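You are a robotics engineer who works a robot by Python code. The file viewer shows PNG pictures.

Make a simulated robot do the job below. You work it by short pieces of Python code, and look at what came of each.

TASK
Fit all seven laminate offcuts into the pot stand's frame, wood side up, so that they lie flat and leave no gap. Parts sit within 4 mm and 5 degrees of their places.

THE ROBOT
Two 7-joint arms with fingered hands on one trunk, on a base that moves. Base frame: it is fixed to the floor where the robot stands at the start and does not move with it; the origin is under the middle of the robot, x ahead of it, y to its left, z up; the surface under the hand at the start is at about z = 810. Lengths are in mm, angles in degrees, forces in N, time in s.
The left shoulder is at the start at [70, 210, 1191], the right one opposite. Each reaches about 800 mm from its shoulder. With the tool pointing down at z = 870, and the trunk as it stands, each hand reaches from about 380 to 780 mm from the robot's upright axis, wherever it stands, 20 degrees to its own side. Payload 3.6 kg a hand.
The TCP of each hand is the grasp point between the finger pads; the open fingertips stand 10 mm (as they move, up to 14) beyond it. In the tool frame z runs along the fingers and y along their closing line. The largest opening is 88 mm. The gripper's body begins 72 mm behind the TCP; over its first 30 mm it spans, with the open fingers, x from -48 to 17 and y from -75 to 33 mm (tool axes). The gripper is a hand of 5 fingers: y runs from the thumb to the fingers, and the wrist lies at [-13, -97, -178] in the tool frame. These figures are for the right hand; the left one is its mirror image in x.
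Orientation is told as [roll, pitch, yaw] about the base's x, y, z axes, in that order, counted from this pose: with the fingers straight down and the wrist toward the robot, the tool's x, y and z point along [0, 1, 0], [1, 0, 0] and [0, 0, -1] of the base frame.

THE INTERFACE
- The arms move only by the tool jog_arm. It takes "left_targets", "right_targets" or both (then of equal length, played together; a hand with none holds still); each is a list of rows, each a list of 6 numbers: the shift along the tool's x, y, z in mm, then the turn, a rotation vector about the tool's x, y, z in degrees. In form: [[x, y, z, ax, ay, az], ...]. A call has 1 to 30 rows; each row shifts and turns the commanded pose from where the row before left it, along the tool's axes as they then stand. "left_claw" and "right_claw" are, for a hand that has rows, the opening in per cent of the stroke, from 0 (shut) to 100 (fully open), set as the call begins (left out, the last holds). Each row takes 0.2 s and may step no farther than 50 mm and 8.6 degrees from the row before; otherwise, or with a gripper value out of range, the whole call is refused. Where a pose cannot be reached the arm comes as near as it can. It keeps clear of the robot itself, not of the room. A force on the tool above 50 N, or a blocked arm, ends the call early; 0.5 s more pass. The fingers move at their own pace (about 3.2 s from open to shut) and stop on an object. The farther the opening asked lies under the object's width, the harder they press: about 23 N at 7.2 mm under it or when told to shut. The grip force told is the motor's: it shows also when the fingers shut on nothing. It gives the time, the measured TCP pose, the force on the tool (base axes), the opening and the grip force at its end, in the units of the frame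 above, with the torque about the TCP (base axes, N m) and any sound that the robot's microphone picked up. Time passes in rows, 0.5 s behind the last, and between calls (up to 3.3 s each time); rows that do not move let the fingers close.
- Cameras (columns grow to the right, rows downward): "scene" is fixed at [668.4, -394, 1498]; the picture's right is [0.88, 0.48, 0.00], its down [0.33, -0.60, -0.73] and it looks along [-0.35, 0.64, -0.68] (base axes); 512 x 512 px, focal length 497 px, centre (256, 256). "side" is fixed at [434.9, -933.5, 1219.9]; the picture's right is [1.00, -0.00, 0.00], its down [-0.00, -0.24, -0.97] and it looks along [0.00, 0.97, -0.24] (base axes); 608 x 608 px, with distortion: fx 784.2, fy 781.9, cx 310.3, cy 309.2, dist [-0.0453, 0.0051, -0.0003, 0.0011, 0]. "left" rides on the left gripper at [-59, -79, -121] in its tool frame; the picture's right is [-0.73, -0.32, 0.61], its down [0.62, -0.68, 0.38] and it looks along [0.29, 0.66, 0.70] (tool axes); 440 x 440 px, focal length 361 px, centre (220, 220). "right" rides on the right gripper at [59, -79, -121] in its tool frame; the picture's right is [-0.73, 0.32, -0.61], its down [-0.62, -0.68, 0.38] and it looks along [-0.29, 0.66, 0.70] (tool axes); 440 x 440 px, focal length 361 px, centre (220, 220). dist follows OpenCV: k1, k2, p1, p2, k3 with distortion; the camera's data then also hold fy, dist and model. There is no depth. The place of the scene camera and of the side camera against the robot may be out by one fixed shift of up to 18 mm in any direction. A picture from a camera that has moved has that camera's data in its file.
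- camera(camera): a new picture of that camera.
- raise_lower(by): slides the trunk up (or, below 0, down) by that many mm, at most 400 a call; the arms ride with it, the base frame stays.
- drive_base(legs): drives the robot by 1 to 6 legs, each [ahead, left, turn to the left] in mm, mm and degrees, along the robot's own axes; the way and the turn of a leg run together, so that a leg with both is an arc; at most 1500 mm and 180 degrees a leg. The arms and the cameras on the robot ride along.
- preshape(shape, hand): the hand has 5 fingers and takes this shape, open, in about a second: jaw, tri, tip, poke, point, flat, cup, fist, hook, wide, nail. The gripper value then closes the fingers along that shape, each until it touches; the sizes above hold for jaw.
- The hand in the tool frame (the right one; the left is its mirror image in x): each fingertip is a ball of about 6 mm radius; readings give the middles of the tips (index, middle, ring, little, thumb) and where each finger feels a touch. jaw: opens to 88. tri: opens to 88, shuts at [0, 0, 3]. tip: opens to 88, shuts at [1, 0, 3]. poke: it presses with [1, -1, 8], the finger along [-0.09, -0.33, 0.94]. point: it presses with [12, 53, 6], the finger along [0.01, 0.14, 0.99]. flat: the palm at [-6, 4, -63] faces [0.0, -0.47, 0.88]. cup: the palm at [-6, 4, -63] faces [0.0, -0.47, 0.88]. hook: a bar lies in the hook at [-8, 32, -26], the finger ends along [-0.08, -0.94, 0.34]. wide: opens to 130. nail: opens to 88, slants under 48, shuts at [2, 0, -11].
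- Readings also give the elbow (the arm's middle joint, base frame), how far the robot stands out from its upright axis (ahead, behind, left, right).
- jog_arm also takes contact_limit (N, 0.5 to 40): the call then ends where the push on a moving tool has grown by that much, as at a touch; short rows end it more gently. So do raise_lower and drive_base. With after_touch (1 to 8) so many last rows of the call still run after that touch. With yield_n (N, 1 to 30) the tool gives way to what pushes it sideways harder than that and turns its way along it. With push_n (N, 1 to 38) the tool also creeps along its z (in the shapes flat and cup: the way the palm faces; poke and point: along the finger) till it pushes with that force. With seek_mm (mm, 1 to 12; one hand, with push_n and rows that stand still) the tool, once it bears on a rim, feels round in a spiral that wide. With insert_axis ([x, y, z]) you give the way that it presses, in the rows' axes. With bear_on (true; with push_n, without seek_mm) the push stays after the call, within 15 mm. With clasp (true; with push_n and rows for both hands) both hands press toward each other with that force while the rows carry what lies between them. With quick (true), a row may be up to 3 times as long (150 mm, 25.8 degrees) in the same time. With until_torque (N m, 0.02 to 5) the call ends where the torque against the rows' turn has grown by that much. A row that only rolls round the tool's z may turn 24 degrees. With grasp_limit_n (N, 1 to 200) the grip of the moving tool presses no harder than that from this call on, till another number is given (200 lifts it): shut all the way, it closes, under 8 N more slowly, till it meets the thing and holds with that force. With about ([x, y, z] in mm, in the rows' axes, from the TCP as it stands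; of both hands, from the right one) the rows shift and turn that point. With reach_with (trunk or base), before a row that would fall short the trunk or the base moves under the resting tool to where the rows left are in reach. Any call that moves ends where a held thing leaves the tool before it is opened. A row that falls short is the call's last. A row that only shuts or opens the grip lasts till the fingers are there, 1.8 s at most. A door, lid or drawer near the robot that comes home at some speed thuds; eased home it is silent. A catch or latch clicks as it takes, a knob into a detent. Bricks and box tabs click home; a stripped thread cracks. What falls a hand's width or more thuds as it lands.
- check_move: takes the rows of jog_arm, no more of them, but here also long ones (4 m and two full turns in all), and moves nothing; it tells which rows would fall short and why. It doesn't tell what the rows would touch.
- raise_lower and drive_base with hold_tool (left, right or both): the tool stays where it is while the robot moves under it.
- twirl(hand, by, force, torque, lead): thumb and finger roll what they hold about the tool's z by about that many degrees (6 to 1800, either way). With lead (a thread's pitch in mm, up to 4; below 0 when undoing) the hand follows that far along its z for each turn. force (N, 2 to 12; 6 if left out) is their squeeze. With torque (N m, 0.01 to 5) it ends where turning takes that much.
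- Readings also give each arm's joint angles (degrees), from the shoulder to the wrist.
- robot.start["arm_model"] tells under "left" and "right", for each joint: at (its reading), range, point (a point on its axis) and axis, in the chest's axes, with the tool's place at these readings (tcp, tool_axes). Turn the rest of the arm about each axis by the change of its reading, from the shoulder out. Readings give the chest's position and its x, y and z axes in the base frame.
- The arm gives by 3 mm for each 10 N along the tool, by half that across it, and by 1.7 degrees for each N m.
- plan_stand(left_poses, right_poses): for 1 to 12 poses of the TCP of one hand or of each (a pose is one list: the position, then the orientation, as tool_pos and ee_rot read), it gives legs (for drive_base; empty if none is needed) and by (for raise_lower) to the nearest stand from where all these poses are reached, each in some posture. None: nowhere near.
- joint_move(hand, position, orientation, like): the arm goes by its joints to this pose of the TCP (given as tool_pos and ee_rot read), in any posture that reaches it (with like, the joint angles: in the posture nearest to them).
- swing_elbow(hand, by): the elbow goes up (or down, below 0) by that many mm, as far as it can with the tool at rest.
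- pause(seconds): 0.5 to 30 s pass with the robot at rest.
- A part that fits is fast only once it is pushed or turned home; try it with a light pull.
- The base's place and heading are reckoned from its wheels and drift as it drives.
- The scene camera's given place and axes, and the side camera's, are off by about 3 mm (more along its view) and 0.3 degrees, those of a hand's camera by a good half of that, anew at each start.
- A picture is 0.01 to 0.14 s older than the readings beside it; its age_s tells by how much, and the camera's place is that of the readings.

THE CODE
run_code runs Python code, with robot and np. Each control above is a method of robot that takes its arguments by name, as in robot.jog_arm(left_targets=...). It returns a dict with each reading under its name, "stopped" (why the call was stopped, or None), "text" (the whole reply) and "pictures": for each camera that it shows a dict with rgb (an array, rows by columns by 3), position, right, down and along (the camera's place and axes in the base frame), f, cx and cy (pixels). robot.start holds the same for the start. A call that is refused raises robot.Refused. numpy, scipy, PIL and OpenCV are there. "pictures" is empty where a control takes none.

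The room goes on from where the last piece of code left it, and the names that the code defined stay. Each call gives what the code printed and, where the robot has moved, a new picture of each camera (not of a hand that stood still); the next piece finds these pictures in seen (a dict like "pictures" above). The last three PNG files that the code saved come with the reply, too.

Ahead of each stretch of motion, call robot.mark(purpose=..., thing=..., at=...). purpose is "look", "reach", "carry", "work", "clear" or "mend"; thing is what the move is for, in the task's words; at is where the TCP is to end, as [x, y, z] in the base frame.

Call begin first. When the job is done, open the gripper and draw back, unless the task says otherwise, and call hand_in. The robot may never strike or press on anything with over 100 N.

Request:
begin()

```text
The code runs in /workdir/runs/start0.
t: 0.0
left_tool_pos: [347.8, 442.5, 1107.8]
left_ee_rot: [-0.1, 0.1, 0.0]
left_ft_force: [-0.8, -0.3, -0.4]
left_moment: [-0.01, -0.01, 0.0]
left_opening: 87.7
left_gripper_force: 0.1
left_shape: jaw
left_fingertips: [[-4.6, 48.7, 2.4], [9.0, 50.2, 2.9], [23.5, 50.0, 0.4], [36.7, 48.3, -15.9], [-0.2, -50.0, 0.9]]
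left_joint angles: [-63.1, 68.6, 90.9, 127.5, 87.7, -80.9, 16.3]
left_elbow: [-4.7, 507.5, 1153.5]
right_tool_pos: [556.5, 3.5, 1111.2]
right_ee_rot: [-0.1, 0.1, 0.0]
right_ft_force: [-0.7, 0.3, -0.7]
right_moment: [-0.01, 0.02, 0.01]
right_opening: 87.7
right_gripper_force: 0.2
right_shape: jaw
right_fingertips: [[5.6, 49.2, 2.8], [-8.6, 50.5, 2.9], [-22.6, 49.6, -0.7], [-37.0, 48.2, -16.4], [0.1, -49.9, 0.6]]
right_joint angles: [111.9, 19.1, -99.2, 95.0, 74.1, -77.5, 78.9]
right_elbow: [350.5, -282.6, 1301.0]
trunk travel left (down, up): [-727.0, 213.0]
robot x, y, heading: [-0.1, 0.2, 0.0]
stands out: [621.0, 267.0, 566.0, 344.0]
chest position: [3.5, 2.6, 1190.8]
chest axes: [[1.0, 0.0, -0.002], [0.0, 1.0, -0.0015], [0.002, 0.0015, 1.0]]
at 0 s; pictures: scene, right, left, side
```

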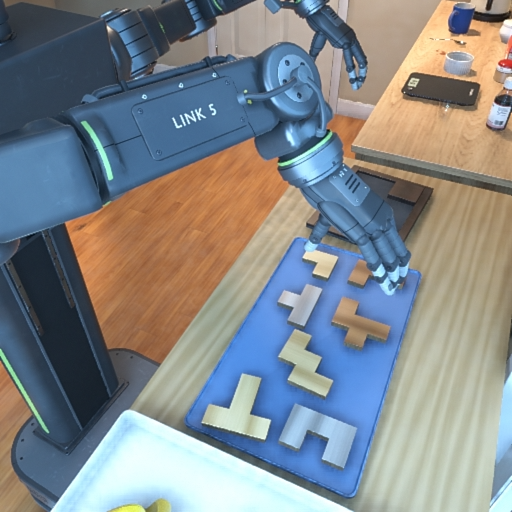

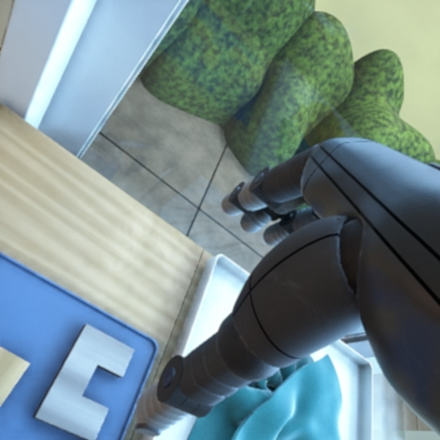

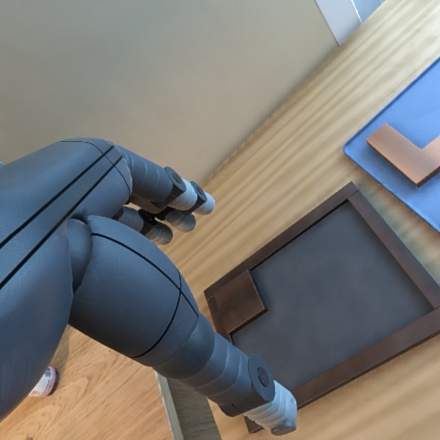

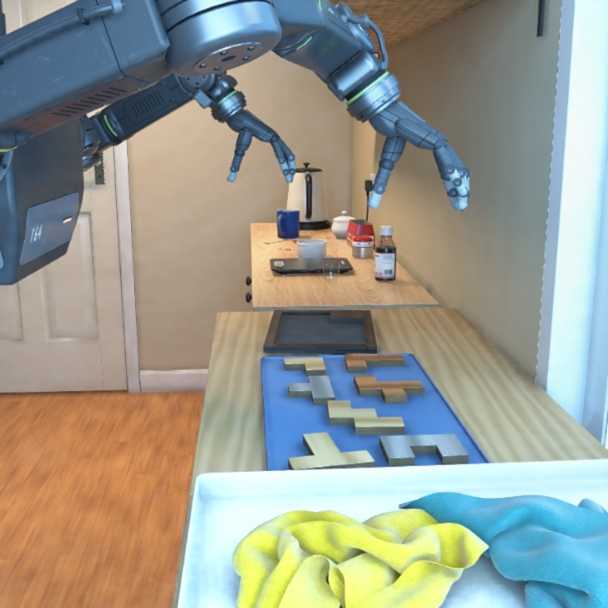

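```python
import cv2, json
from PIL import Image
S=robot.start
print(S.keys())
for k,v in S.items():
    if k not in('pictures','text'): print(k,v)
P=S['pictures']
for c,p in P.items():
    print(c,{k:v for k,v in p.items() if k!='rgb'})
def sv(a,name,box=None,z=1):
    a=np.asarray(a).astype(np.uint8)
    if box: a=a[box[1]:box[3],box[0]:box[2]]
    a=cv2.resize(a,None,fx=z,fy=z,interpolation=cv2.INTER_CUBIC)
    Image.fromarray(a).save(name)
sv(P['scene']['rgb'],'a.png',(170,150,450,510),3.5)
sv(P['side']['rgb'],'b.png',(240,290,500,480),4.5)
sv(P['left']['rgb'],'c.png',None,2.5)
```

```text
dict_keys(['stopped', 'text', 't', 'left_tool_pos', 'left_ee_rot', 'left_ft_force', 'left_moment', 'left_opening', 'left_gripper_force', 'left_shape', 'left_fingertips', 'left_joint angles', 'left_elbow', 'right_tool_pos', 'right_ee_rot', 'right_ft_force', 'right_moment', 'right_opening', 'right_gripper_force', 'right_shape', 'right_fingertips', 'right_joint angles', 'right_elbow', 'trunk travel left (down, up)', 'robot x, y, heading', 'stands out', 'chest position', 'chest axes', 'pictures', 'arm_model'])
stopped None
t 0.0
left_tool_pos [347.8, 442.5, 1107.8]
left_ee_rot [-0.1, 0.1, 0.0]
left_ft_force [-0.8, -0.3, -0.4]
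left_moment [-0.01, -0.01, 0.0]
left_opening 87.7
left_gripper_force 0.1
left_shape jaw
left_fingertips [[-4.6, 48.7, 2.4], [9.0, 50.2, 2.9], [23.5, 50.0, 0.4], [36.7, 48.3, -15.9], [-0.2, -50.0, 0.9]]
left_joint angles [-63.1, 68.6, 90.9, 127.5, 87.7, -80.9, 16.3]
left_elbow [-4.7, 507.5, 1153.5]
right_tool_pos [556.5, 3.5, 1111.2]
right_ee_rot [-0.1, 0.1, 0.0]
right_ft_force [-0.7, 0.3, -0.7]
right_moment [-0.01, 0.02, 0.01]
right_opening 87.7
right_gripper_force 0.2
right_shape jaw
right_fingertips [[5.6, 49.2, 2.8], [-8.6, 50.5, 2.9], [-22.6, 49.6, -0.7], [-37.0, 48.2, -16.4], [0.1, -49.9, 0.6]]
right_joint angles [111.9, 19.1, -99.2, 95.0, 74.1, -77.5, 78.9]
right_elbow [350.5, -282.6, 1301.0]
trunk travel left (down, up) [-727.0, 213.0]
robot x, y, heading [-0.1, 0.2, 0.0]
stands out [621.0, 267.0, 566.0, 344.0]
chest position [3.5, 2.6, 1190.8]
chest axes [[1.0, 0.0, -0.002], [0.0, 1.0, -0.0015], [0.002, 0.0015, 1.0]]
arm_model {'left': {'at': [-63.1, 68.59, 90.87, 127.54, 87.72, -80.93, 16.29], 'range': [[-66.0, 170.0], [-23.0, 147.0], [-147.0, 147.0], [2.0, 144.0], [-164.0, 164.0], [-81.0, 81.0], [-172.0, 172.0]], 'point': [[67.6, 140.6, 0.5], [67.6, 208.5, 0.6], [37.7, 294.2, -14.5], [-8.2, 504.8, -37.1], [78.1, 506.8, 8.5], [246.5, 451.6, 96.9], [279.7, 451.7, 53.1]], 'axis': [[0.0, -1.0, -0.0015], [0.4543, 0.0013, -0.8909], [0.3251, -0.9313, 0.1644], [0.4668, 0.0068, -0.8843], [-0.8502, 0.2786, -0.4466], [-0.2245, -0.9594, -0.1709], [-0.6042, -0.0006, 0.7968]], 'slides': [False, False, False, False, False, False, False], 'tcp': [343.9, 439.2, -80.7], 'tool_axes': [[0.001, 1.0, 0.0015], [1.0, -0.001, 0.003], [0.003, 0.0015, -1.0]]}, 'right': {'at': [111.88, 19.08, -99.15, 95.02, 74.11, -77.54, 78.86], 'range': [[-66.0, 170.0], [-23.0, 147.0], [-147.0, 147.0],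 [2.0, 144.0], [-164.0, 164.0], [-81.0, 81.0], [-172.0, 172.0]], 'point': [[67.6, -144.1, 0.1], [67.6, -212.1, 0.0], [148.2, -242.2, 32.5], [346.9, -285.3, 107.7], [399.3, -203.1, 112.6], [454.9, -13.4, 101.5], [488.2, -13.3, 57.7]], 'axis': [[0.0, -1.0, -0.0015], [0.3745, 0.0014, -0.9272], [0.8763, -0.3274, 0.3535], [-0.3216, 0.149, 0.9351], [0.2807, 0.9581, -0.0561], [0.7817, -0.1944, 0.5925], [0.6043, 0.0015, -0.7968]], 'slides': [False, False, False, False, False, False, False], 'tcp': [552.4, -0.5, -76.0], 'tool_axes': [[0.0001, 1.0, 0.0019], [1.0, -0.0001, 0.0031], [0.0031, 0.0019, -1.0]]}}
scene {'position': array([ 668.4, -394. , 1498. ]), 'right': array([0.8769, 0.4807, 0.    ]), 'down': array([ 0.3288, -0.5998, -0.7294]), 'along': array([-0.3506,  0.6396, -0.6841]), 'f': 496.8, 'cx': 256.0, 'cy': 256.0, 'age_s': 0.025}
right {'position': array([ 477.9,   61.2, 1232.7]), 'right': array([ 0.3231, -0.7262,  0.6069]), 'down': array([-0.6819, -0.6233, -0.3828]), 'along': array([ 0.6562, -0.2901, -0.6965]), 'f': 361.3, 'cx': 220.0, 'cy': 220.0, 'age_s': 0.031}
left {'position': array([ 268.8,  384.3, 1227.6]), 'right': array([-0.3256, -0.7266, -0.605 ]), 'down': array([-0.6814,  0.6239, -0.3827]), 'along': array([ 0.6554,  0.2877, -0.6983]), 'f': 361.3, 'cx': 220.0, 'cy': 220.0, 'age_s': 0.032}
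side {'position': array([ 434.9, -933.5, 1219.9]), 'right': array([ 1.    , -0.0037,  0.    ]), 'down': array([-9.000e-04, -2.385e-01, -9.712e-01]), 'along': array([ 0.0035,  0.9711, -0.2385]), 'f': 784.2, 'cx': 310.3, 'cy': 309.2, 'fy': 781.9, 'dist': array([-0.0453,  0.0051, -0.0003,  0.0011,  0.    ]), 'model': 'radial', 'age_s': 0.054}
at 0 s; pictures: a.png, b.png, c.png
```

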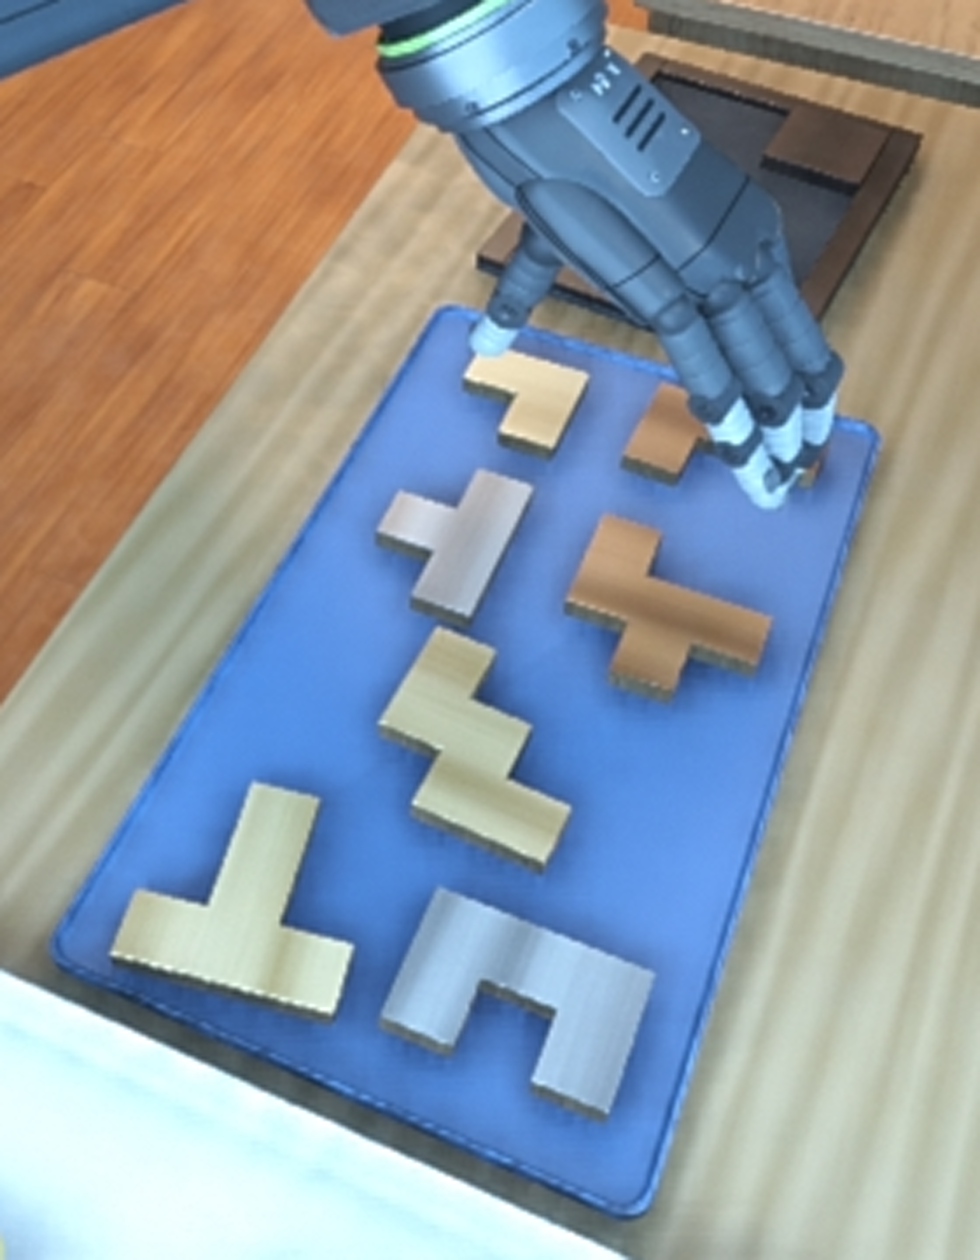

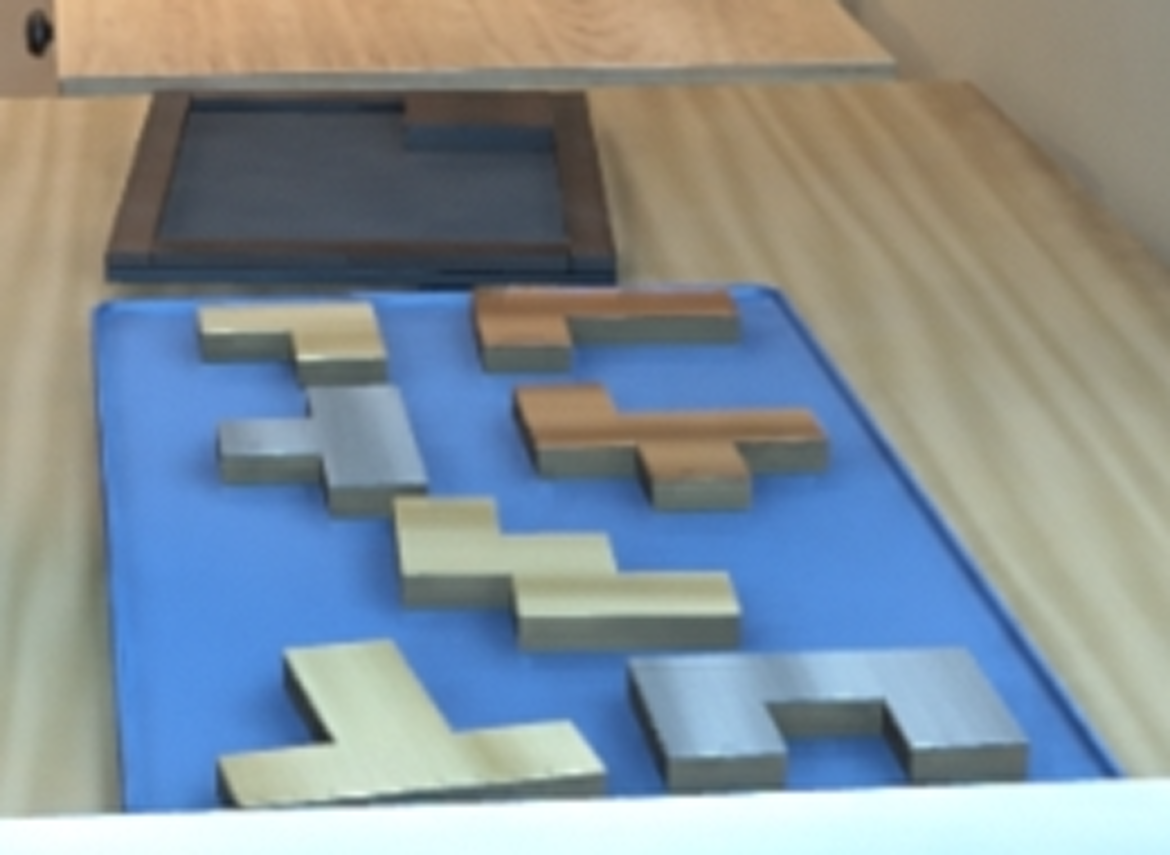

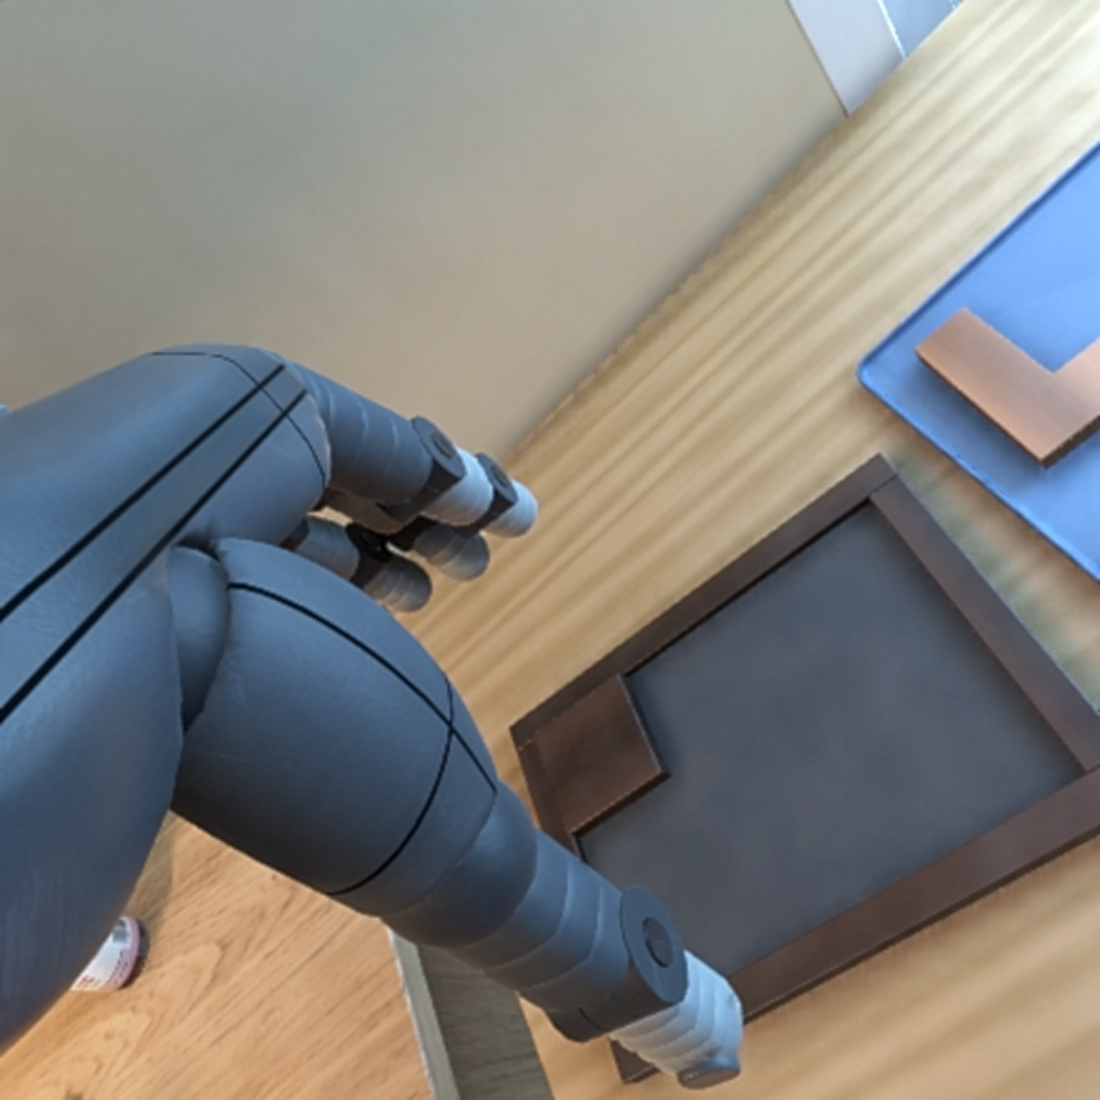

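```python
def proj(p,X):
    X=np.asarray(X,float); d=X-p['position']
    x=d@p['right']; y=d@p['down']; z=d@p['along']
    x=x/z; y=y/z
    if 'dist' in p:
        k1,k2,p1,p2,k3=p['dist']; r2=x*x+y*y
        g=1+k1*r2+k2*r2*r2+k3*r2**3
        x,y=x*g+2*p1*x*y+p2*(r2+2*x*x), y*g+p1*(r2+2*y*y)+2*p2*x*y
    return np.stack([p['f']*x+p['cx'],p.get('fy',p['f'])*y+p['cy']],-1)
def ray(p,uv):
    u,v=uv
    x=(u-p['cx'])/p['f']; y=(v-p['cy'])/p.get('fy',p['f'])
    if 'dist' in p:
        x,y=cv2.undistortPoints(np.array([[[x,y]]],float),np.eye(3),np.array(p['dist'],float))[0,0]
    d=p['right']*x+p['down']*y+p['along']
    return d/np.linalg.norm(d)
def bp(p,uv,z):
    d=ray(p,uv); return p['position']+d*(z-p['position'][2])/d[2]
def tri(obs):
    A=np.zeros((3,3));b=np.zeros(3)
    for p,uv in obs:
        d=ray(p,uv); M=np.eye(3)-np.outer(d,d); A+=M; b+=M@p['position']
    X=np.linalg.solve(A,b)
    return X,[np.round(proj(p,X)-uv,1) for p,uv in obs]
def ortho(p,z,x0,x1,y0,y1,s=2,img=None,grid=50):
    # picture: up = +x, left = +y
    xs=x1-(np.arange(int((x1-x0)*s))+.5)/s; ys=y1-(np.arange(int((y1-y0)*s))+.5)/s
    Y,X=np.meshgrid(ys,xs)
    uv=proj(p,np.stack([X,Y,np.full_like(X,z)],-1))-0.5
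    im=p['rgb'] if img is None else img
    o=cv2.remap(np.asarray(im).astype(np.float32),uv[...,0].astype(np.float32),uv[...,1].astype(np.float32),cv2.INTER_CUBIC)
    o=np.clip(o,0,255).astype(np.uint8).copy()
    if grid:
        for x in range(int(np.ceil(x0/grid)*grid),int(x1)+1,grid):
            r=int((x1-x)*s); cv2.line(o,(0,r),(12,r),(255,0,0),1); cv2.putText(o,str(x),(14,r+4),0,.4,(255,0,0))
        for y in range(int(np.ceil(y0/grid)*grid),int(y1)+1,grid):
            c=int((y1-y)*s); cv2.line(o,(c,0),(c,12),(255,0,0),1); cv2.putText(o,str(y),(c-12,24),0,.4,(255,0,0))
    return o
def avgcam(c,n=8):
    ps=[robot.camera(camera=c)['pictures'][c] for i in range(n)]
    p=dict(ps[0]); p['rgb']=np.mean([np.asarray(q['rgb'],float) for q in ps],0)
    print(c,'noise',np.std([np.asarray(q['rgb'],float) for q in ps],0).mean())
    return p
P0={c:avgcam(c,4) for c in P}
sv(ortho(P0['scene'],825,330,650,-150,560,2),'a.png')
sv(ortho(P0['left'],825,330,650,-150,560,2),'b.png')
sv(ortho(P0['right'],825,330,650,-150,560,2),'c.png')
print(robot.camera(camera='scene')['text'])
```

```text
scene noise 0.6049941927290243
right noise 3.59059741022425
left noise 4.8996431113110255
side noise 0.5927433052271175
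taken
at 0 s; pictures: a.png, b.png, c.png
```

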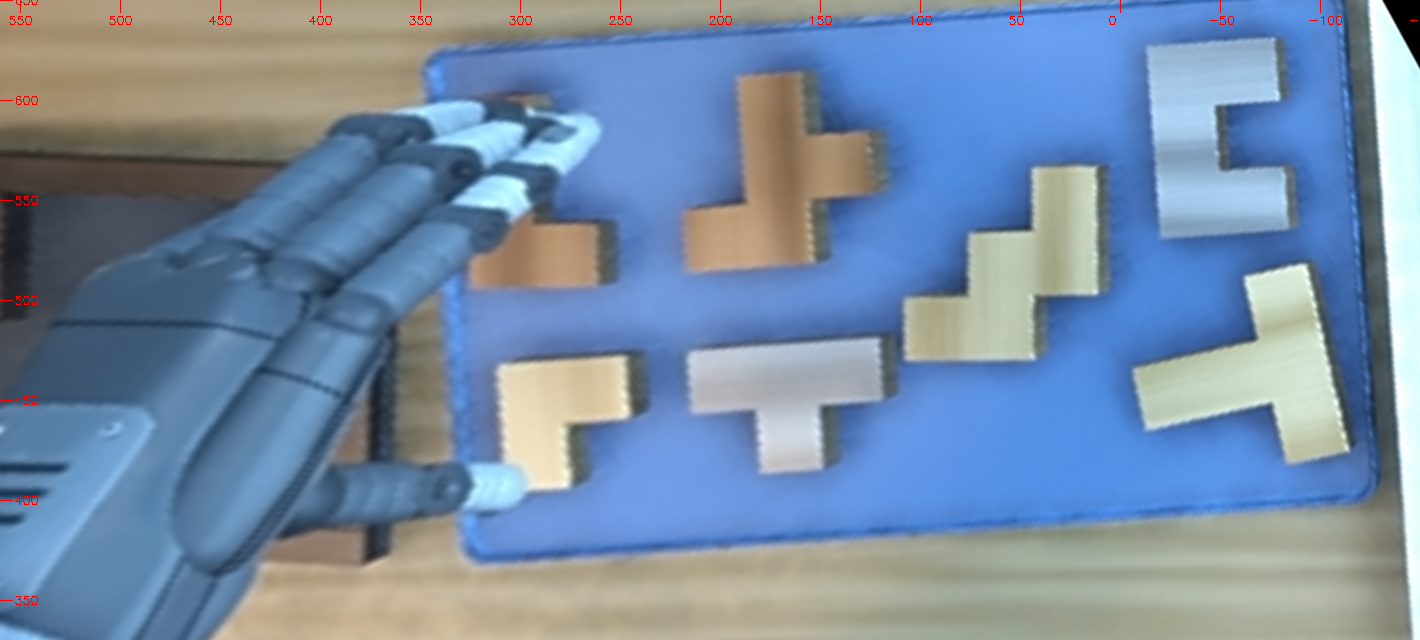

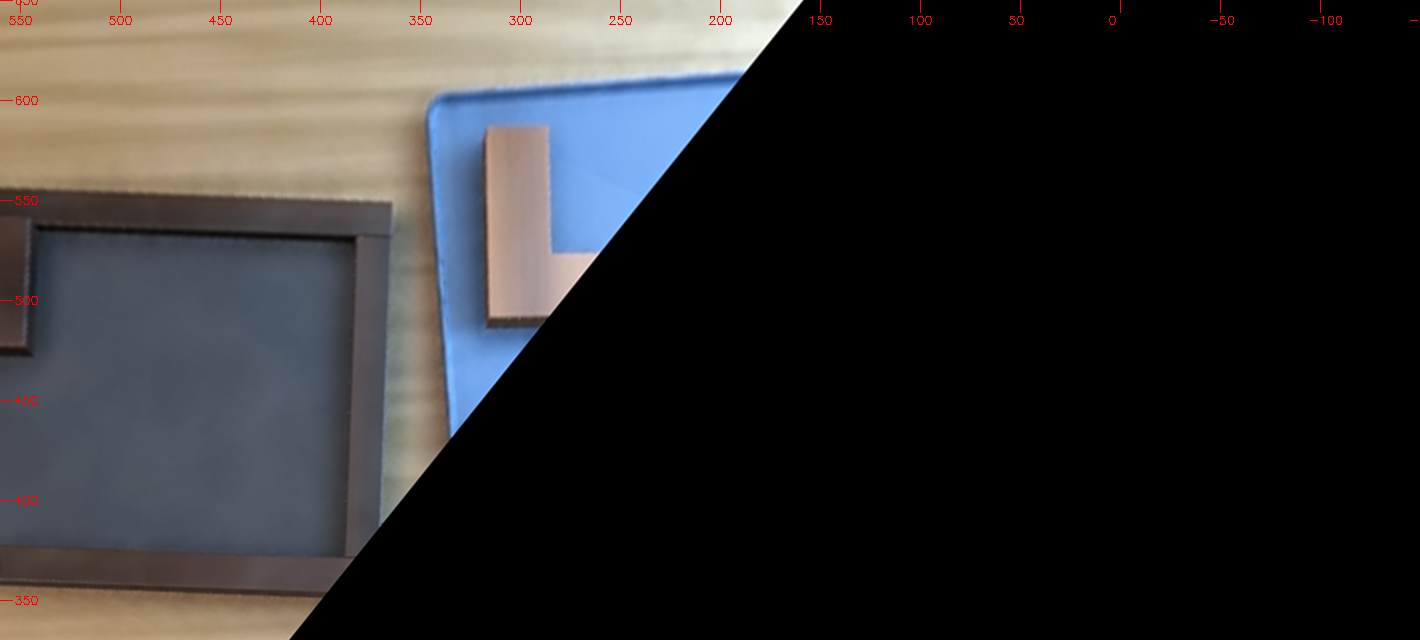

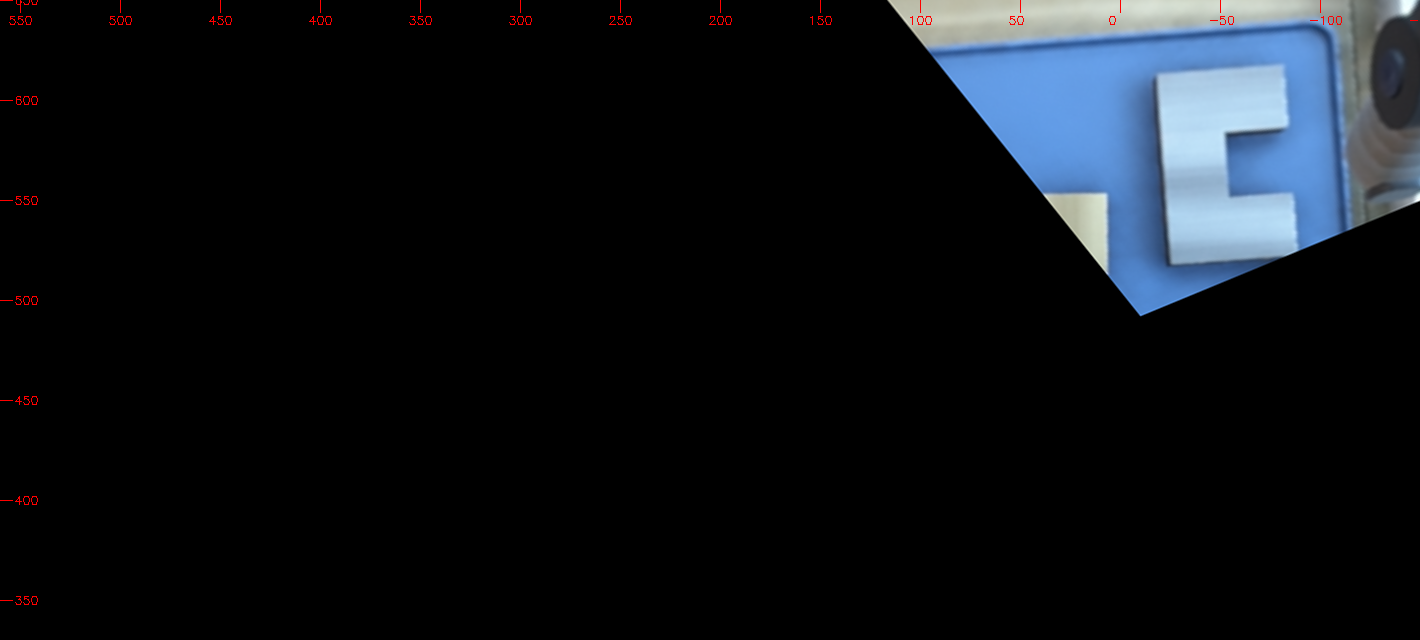

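```python
P0={c:avgcam(c,12) for c in P}
def gam(im,g=0.6): return 255*(np.clip(np.asarray(im,float),0,255)/255)**g
sv(ortho(P0['left'],820,300,620,300,760,3,img=gam(P0['left']['rgb'])),'a.png')
sv(ortho(P0['scene'],820,300,620,300,760,3,img=gam(P0['scene']['rgb'])),'b.png')
sv(gam(P0['side']['rgb']),'c.png',(250,295,420,385),8)
# cells (i along +x, j along +y) as lying on the mat
SH={'V':[(0,1),(1,1),(1,0)],
'L':[(0,0),(0,1),(1,1),(2,1)],
't':[(0,1),(1,0),(1,1),(1,2)],
'F':[(0,1),(0,2),(1,1),(1,0),(2,1)],
'W':[(0,2),(0,1),(1,1),(1,0),(2,0)],
'T':[(0,0),(1,0),(2,0),(1,1),(1,2)],
'U':[(0,0),(0,1),(1,1),(2,1),(2,0)]}
def rotc(c,k):
    for _ in range(k%4): c=[(-j,i) for i,j in c]
    return c
board={(i,j) for i in range(5) for j in range(7)}-{(3,5),(3,6),(4,5),(4,6)}
sols=[]
def solve(free,left,cur):
    if not free: sols.append(dict(cur)); return
    c=min(free)
    for n in left:
        for k in range(4):
            r=rotc(SH[n],k); m=min(r); off=(c[0]-m[0],c[1]-m[1])
            cs={(i+off[0],j+off[1]) for i,j in r}
            if cs<=free:
                cur[n]=(k,off,cs); solve(free-cs,[l for l in left if l!=n],cur); del cur[n]
solve(board,list(SH),{})
def show(s):
    for i in range(4,-1,-1):
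        print(' '.join(next((n for n in s if (i,j) in s[n][2]),'#') for j in range(6,-1,-1)))
    print({n:s[n][0]*90 for n in s})
for s in sols: show(s)
```

```text
scene noise 0.7187525073504707
right noise 7.143559815386598
left noise 4.382832531983323
side noise 0.7044745869669385
# # t T T T V
# # t t T V V
L W t F T U U
L W W F F F U
L L W W F U U
{'U': 180, 'F': 270, 'W': 270, 'L': 0, 'T': 90, 't': 90, 'V': 180}
at 0 s; pictures: a.png, b.png, c.png
```

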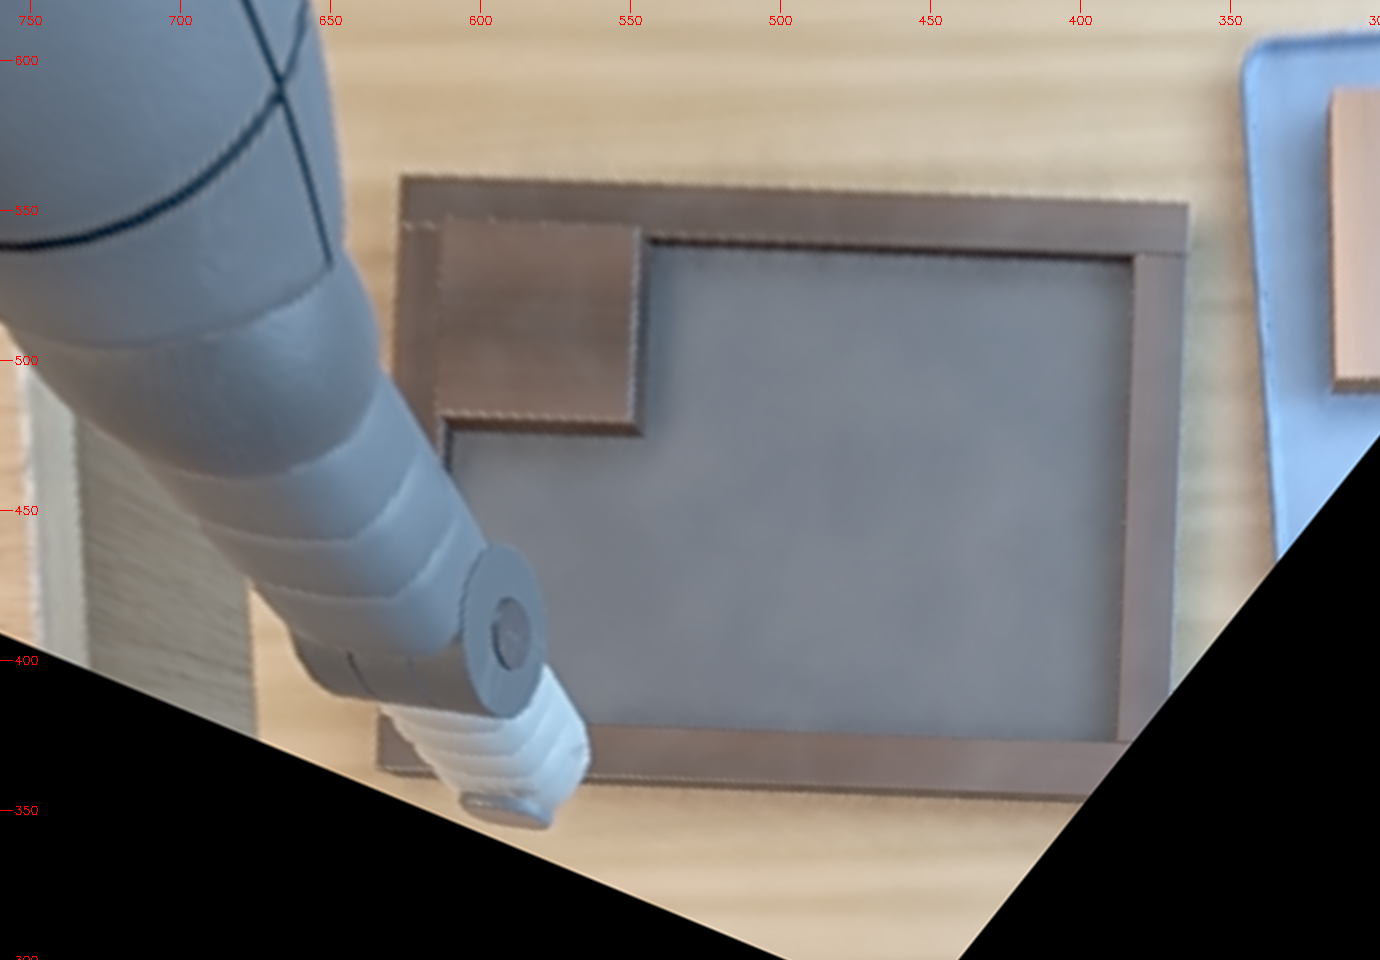

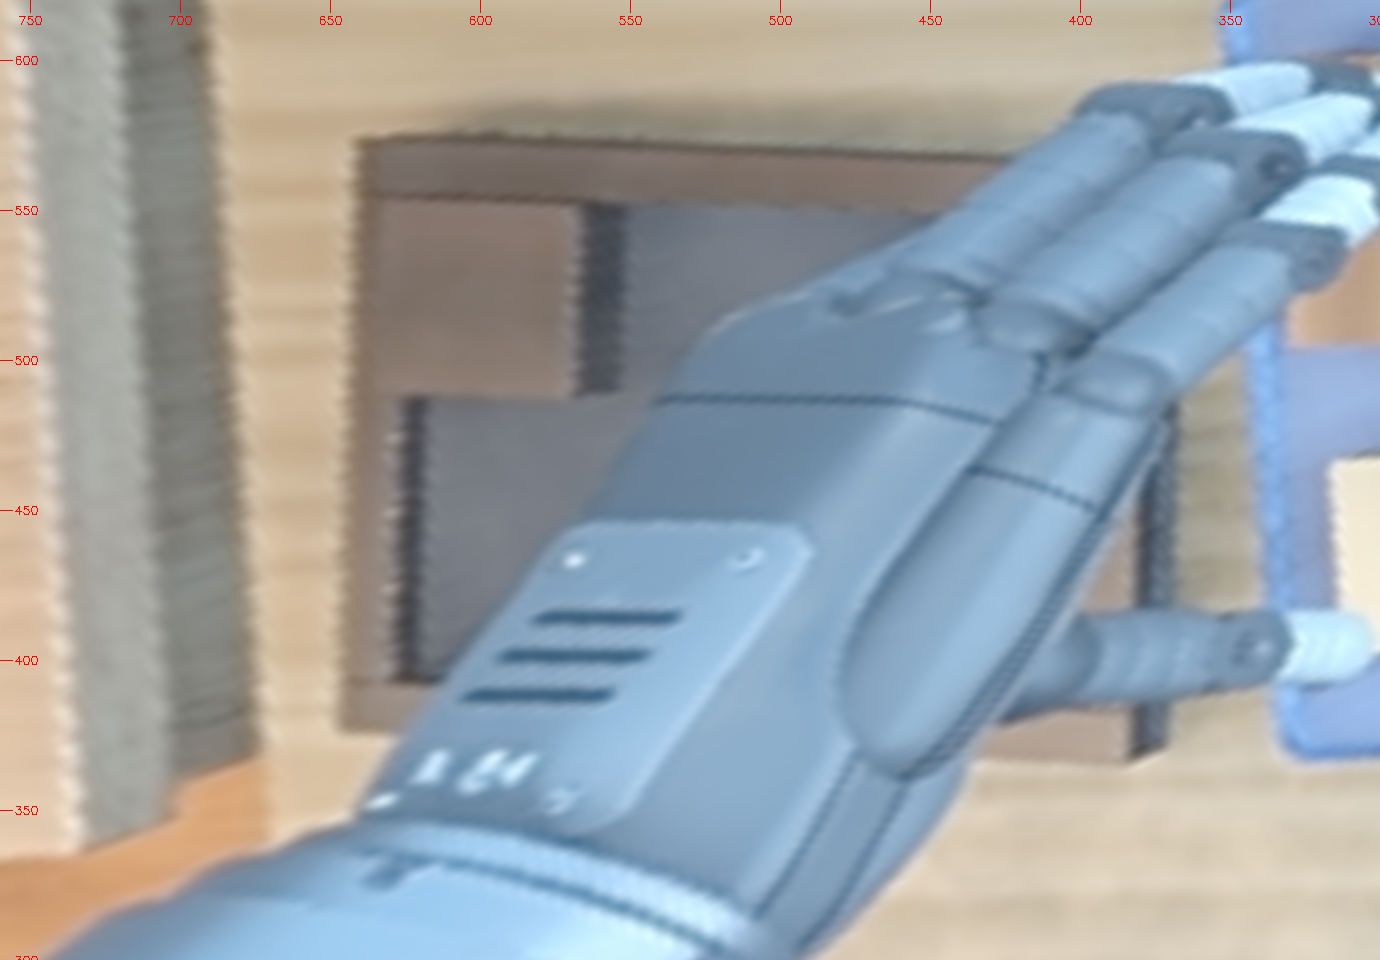

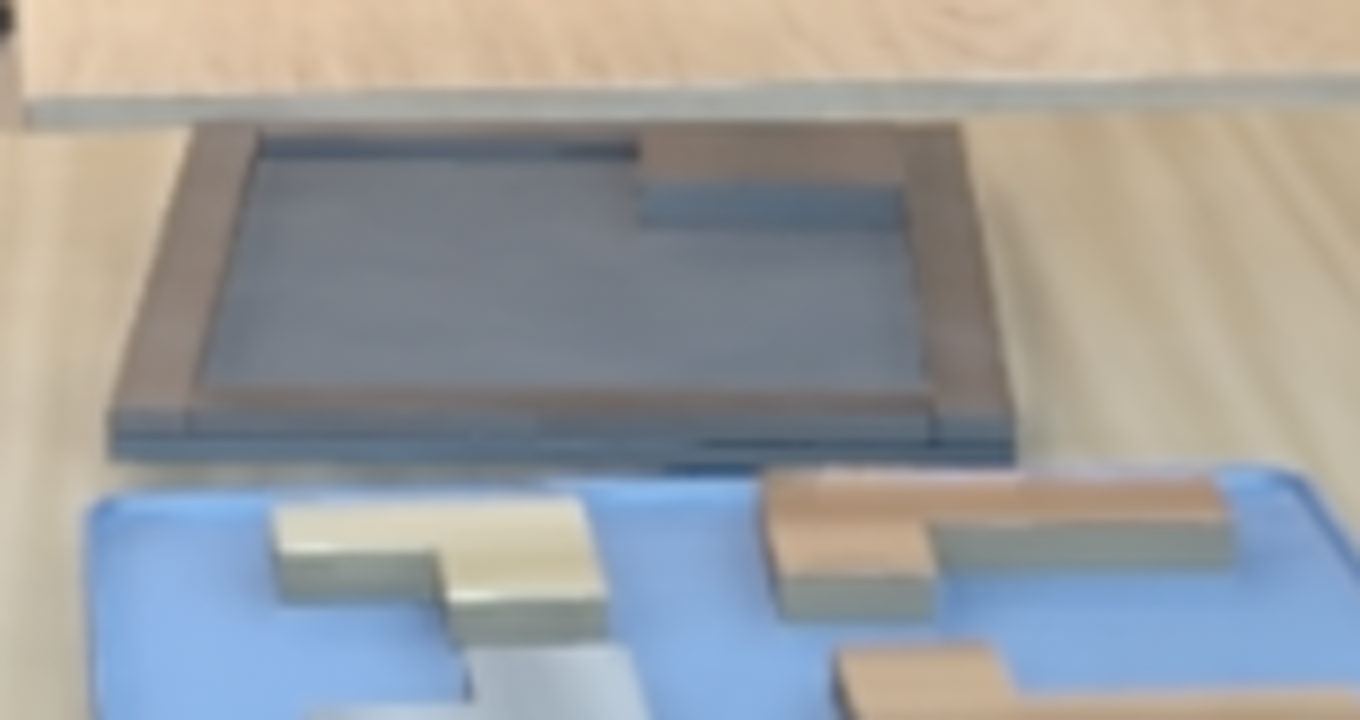

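```python
from scipy.spatial.transform import Rotation as Ro, Slerp
from scipy.optimize import least_squares
AM=S['arm_model']
R0=np.array([[0,1,0],[1,0,0],[0,0,-1.]]).T
def Rt(rpy): return Ro.from_euler('xyz',rpy,degrees=True).as_matrix()@R0
def rod(a,t):
    K=np.array([[0,-a[2],a[1]],[a[2],0,-a[0]],[-a[1],a[0],0]]); return np.eye(3)+np.sin(t)*K+(1-np.cos(t))*K@K
def fk(h,q,full=False):
    m=AM[h]; R=np.eye(3); t=np.zeros(3); pts=[];ax=[]
    for i in range(7):
        a=np.array(m['axis'][i]);a=a/np.linalg.norm(a); p=np.array(m['point'][i])
        pts.append(R@p+t); ax.append(R@a)
        Ri=rod(a,np.radians(q[i]-m['at'][i]))
        t=t+R@(p-Ri@p); R=R@Ri
    T=R@np.array(m['tcp'])+t; RR=R@np.array(m['tool_axes']).T
    return (T,RR,np.array(pts),np.array(ax)) if full else (T,RR)
CH=np.array(S['chest position'])
def ik(h,pos,R,q0,ch=CH,it=150,w=1.0):
    rg=np.array(AM[h]['range']); q=np.clip(np.array(q0,float),rg[:,0]+.1,rg[:,1]-.1)
    for k in range(it):
        T,RR,pts,ax=fk(h,q,True)
        e=np.r_[(np.array(pos)-ch-T)/200,Ro.from_matrix(R@RR.T).as_rotvec()]
        J=np.vstack([np.cross(ax,T-pts).T/200,ax.T])
        Jp=J.T@np.linalg.inv(J@J.T+1e-3*np.eye(6))
        g=np.exp(-(q-rg[:,0])/12)-np.exp(-(rg[:,1]-q)/12)
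        dq=Jp@e+(np.eye(7)-Jp@J)@g*0.2*w*(k<it-15)
        dq=np.degrees(dq); dq*=min(1,10/(abs(dq).max()+1e-9))
        q=np.clip(q+dq,rg[:,0],rg[:,1])
    return q,np.linalg.norm(e),np.minimum(q-rg[:,0],rg[:,1]-q).min()
qL=S['left_joint angles']
import time;t0=time.time()
for dz in (0,110,200):
  print('dz',dz)
  for nm,pos in dict(U=(565,-37,822),V=(430,290,822),fU=(420,400,822),fV=(520,400,822),fL=(425,597,822)).items():
    out={}
    for sg in (1,-1):
        q=[20,60,0,90,0,-40,0]
        for yw in range(0,181,30):
            q,e,mg=ik('left',pos,Rt([0,0,sg*yw]),q,CH+[0,0,dz],it=60)
            out[sg*yw]=int(mg) if e<0.01 else None
    print(nm,[(k,out[k]) for k in sorted(out)])
print(time.time()-t0)
print(tri([(P0['scene'],(352,146)),(P0['side'],(253,307))]))
```

```text
dz 0
U [(-180, None), (-150, None), (-120, None), (-90, 26), (-60, 34), (-30, 19), (0, 2), (30, None), (60, None), (90, None), (120, None), (150, None), (180, None)]
V [(-180, 0), (-150, 4), (-120, 12), (-90, 20), (-60, 35), (-30, 28), (0, 18), (30, 0), (60, 0), (90, 0), (120, None), (150, None), (180, None)]
fU [(-180, None), (-150, None), (-120, 4), (-90, 12), (-60, 28), (-30, 40), (0, 30), (30, 15), (60, None), (90, 0), (120, 0), (150, None), (180, None)]
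fV [(-180, None), (-150, None), (-120, None), (-90, 5), (-60, 20), (-30, 33), (0, 27), (30, 15), (60, 5), (90, 5), (120, 0), (150, None), (180, None)]
fL [(-180, None), (-150, None), (-120, None), (-90, None), (-60, None), (-30, 22), (0, 38), (30, 39), (60, 22), (90, 5), (120, 4), (150, None), (180, None)]
dz 110
U [(-180, None), (-150, None), (-120, None), (-90, None), (-60, 29), (-30, 28), (0, 18), (30, 8), (60, None), (90, None), (120, None), (150, None), (180, None)]
V [(-180, 2), (-150, 7), (-120, 14), (-90, 24), (-60, 40), (-30, 45), (0, 29), (30, 14), (60, 8), (90, 0), (120, None), (150, None), (180, 6)]
fU [(-180, None), (-150, 0), (-120, 5), (-90, 15), (-60, 30), (-30, 49), (0, 40), (30, 23), (60, 10), (90, 7), (120, 0), (150, 9), (180, 4)]
fV [(-180, None), (-150, None), (-120, None), (-90, None), (-60, 20), (-30, 38), (0, 38), (30, 24), (60, 10), (90, 12), (120, 12), (150, None), (180, None)]
fL [(-180, None), (-150, None), (-120, None), (-90, None), (-60, None), (-30, None), (0, 44), (30, 50), (60, 28), (90, 9), (120, 0), (150, None), (180, None)]
dz 200
U [(-180, None), (-150, None), (-120, None), (-90, None), (-60, None), (-30, 8), (0, None), (30, None), (60, None), (90, None), (120, None), (150, None), (180, None)]
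V [(-180, None), (-150, None), (-120, 9), (-90, 24), (-60, 44), (-30, 60), (0, 44), (30, 31), (60, 17), (90, 8), (120, 1), (150, 7), (180, None)]
fU [(-180, None), (-150, None), (-120, None), (-90, None), (-60, 29), (-30, 54), (0, 54), (30, 39), (60, 24), (90, 15), (120, 10), (150, 9), (180, None)]
fV [(-180, None), (-150, None), (-120, None), (-90, None), (-60, None), (-30, 26), (0, 49), (30, 42), (60, 28), (90, 18), (120, None), (150, None), (180, None)]
fL [(-180, None), (-150, None), (-120, None), (-90, None), (-60, None), (-30, None), (0, None), (30, None), (60, None), (90, None), (120, None), (150, None), (180, None)]
3.2478346824645996
(array([320.86580612, 764.80963967, 803.16061134]), [array([-2.4, -2.3]), array([3.4, 2.1])])
at 0 s; pictures: none, as the robot has not moved
```

```python
from scipy.ndimage import map_coordinates, gaussian_filter1d
def outline(cells):
    cs=set(cells); E={}
    for i,j in cs:
        if (i,j-1) not in cs: E[(i,j)]=(i+1,j)
        if (i+1,j) not in cs: E[(i+1,j)]=(i+1,j+1)
        if (i,j+1) not in cs: E[(i+1,j+1)]=(i,j+1)
        if (i-1,j) not in cs: E[(i,j+1)]=(i,j)
    p=min(E); L=[p]
    while E[L[-1]]!=p: L.append(E[L[-1]])
    L=np.array(L,float); V=[];N=[]
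    for k in range(len(L)):
        a=L[k]-L[k-1]; b=L[(k+1)%len(L)]-L[k]
        if abs(a@b)<.5: V.append(L[k]-.5); N.append(np.array([a[1],-a[0]])+np.array([b[1],-b[0]]))
    return np.array(V),np.array(N)
OUT={n:outline(SH[n]) for n in SH}
def R2(a): a=np.radians(a); return np.array([[np.cos(a),-np.sin(a)],[np.sin(a),np.cos(a)]])
def poly(n,c,g): V,N=OUT[n]; return V*c-N*g
def place(V,pose,z): return np.c_[np.asarray(V)@R2(pose[2]).T+np.array(pose[:2]),np.full(len(V),z)]
def loop(V): return [(V[k],V[(k+1)%len(V)]) for k in range(len(V))]
def camadj(p,d):
    q=dict(p); R=Ro.from_rotvec(np.radians(d[3:6])).as_matrix()
    q['position']=p['position']+d[:3]
    for k in('right','down','along'): q[k]=R@p[k]
    return q
def findedge(im,uv,nrm,r,tw=1.0):
    s=np.arange(-r-1,r+1.01,.25); tg=np.array([-nrm[1],nrm[0]])
    pr=0
    for o in (-tw,0,tw):
        pts=uv+np.outer(s,nrm)+o*tg-0.5
        pr=pr+np.stack([map_coordinates(im[...,c],[pts[:,1],pts[:,0]],order=1,mode='nearest') for c in range(3)],-1)/3
    g=np.linalg.norm(gaussian_filter1d(pr,2.4,axis=0,order=1),axis=1)*4
    k=4+np.argmax(g[4:-4])
    if g[k]<g[k-1] or g[k]<g[k+1]: return None
    d=(g[k-1]-g[k+1])/(2*(g[k-1]-2*g[k]+g[k+1])-1e-9)
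    return s[k]+d*.25,g[k]
def measure(p,segs,r,mask=None,step=3,thr=4,use=None):
    im=np.asarray(p['rgb'],float); H,W=im.shape[:2]; obs=[]
    for si,(A,B) in enumerate(segs):
        if use is not None and not use(si,A,B): continue
        if min((A-p['position'])@p['along'],(B-p['position'])@p['along'])<20: continue
        a,b=proj(p,A),proj(p,B); L=np.linalg.norm(b-a)
        if L<7: continue
        tg=(b-a)/L; n=np.array([tg[1],-tg[0]])
        for t in np.linspace(3/L,1-3/L,max(1,int((L-6)/step)+1)):
            uv=proj(p,A+(B-A)*t)
            if not(4<uv[0]<W-4 and 4<uv[1]<H-4): continue
            if mask is not None and mask[int(uv[1]),int(uv[0])]: continue
            e=findedge(im,uv,n,r)
            if e and e[1]>thr: obs.append((si,t,*(uv+n*e[0]),*n,e[1]))
    return np.array(obs).reshape(-1,7)
def resid(p,segs,obs):
    sg=np.array(segs)[obs[:,0].astype(int)]; X=sg[:,0]+(sg[:,1]-sg[:,0])*obs[:,1:2]
    return ((proj(p,X)-obs[:,2:4])*obs[:,4:6]).sum(1)
def draw(p,segs,name,box=None,z=2.5,obs=None,g=0.8):
    a=gam(p['rgb'],g).astype(np.uint8); box=box or (0,0,a.shape[1],a.shape[0])
    a=cv2.resize(a[box[1]:box[3],box[0]:box[2]],None,fx=z,fy=z,interpolation=cv2.INTER_CUBIC)
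    f=lambda uv:tuple(int(x) for x in np.round(((uv-np.array(box[:2]))*z-.5)*16))
    for A,B in segs:
        if min((A-p['position'])@p['along'],(B-p['position'])@p['along'])>20: cv2.line(a,f(proj(p,A)),f(proj(p,B)),(255,0,0),1,cv2.LINE_AA,4)
    if obs is not None:
        for o in obs: cv2.circle(a,f(o[2:4]),20,(0,255,0),-1,cv2.LINE_AA,4)
    Image.fromarray(a).save(name)
def mkmask(sz,polys):
    m=np.zeros((sz,sz),np.uint8)
    for q in polys: cv2.fillPoly(m,[np.array(q,np.int32)],1)
    return m
names=list(SH)
par=dict(c=32.3,g=.4,zt=824.,h=12.,fx=390.,fy=403.,fa=-2.,fw=163.,fl=228.,rw=18.,zr=821.,zb=827.,bw=64.,ztab=810.)
init=dict(V=(408,258,3),L=(507,269,0),t=(417,132,3),F=(518,138,3),W=(472,26,0),T=(423,-96,12),U=(536,-72,4))
for n in names:
    for k,s in enumerate('xya'): par[n+s]=float(init[n][k])
for c in P0:
    for k in range(6): par[c+str(k)]=0.
par.update(sx=-15.,sy=-4.,sz=0.)
def framesegs(q):
    c=q['c']; cx,cy=2*c,3*c; w,l=q['fw']/2,q['fl']/2; pose=(q['fx'],q['fy'],q['fa'])
    rect=lambda w,l:[(cx-w,cy-l),(cx+w,cy-l),(cx+w,cy+l),(cx-w,cy+l)]
    s=loop(place(rect(w,l)[::-1],pose,q['zr']))+loop(place(rect(w+q['rw'],l+q['rw']),pose,q['zr']))
    b=q['bw']; B=place([(cx+w-b,cy+l),(cx+w-b,cy+l-b),(cx+w,cy+l-b)],pose,q['zb'])
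    return s+[(B[0],B[1]),(B[1],B[2])]
def allsegs(q):
    s=framesegs(q)
    for n in names: s+=loop(place(poly(n,q['c'],q['g']),[q[n+k] for k in 'xya'],q['zt']))
    return s
def camq(q,c):
    d=np.array([q[c+str(k)] for k in range(6)])
    if c in('scene','side'): d[:3]+=[q['sx'],q['sy'],q['sz']]
    return camadj(P0[c],d)
for c,f,b,z in(('scene','a.png',(170,150,450,510),3.5),('side','b.png',(240,290,500,480),4.5),('left','c.png',(190,100,440,440),3.5)):
    draw(camq(par,c),allsegs(par),f,b,z)
```

```text
at 0 s; pictures: a.png, b.png, c.png
```

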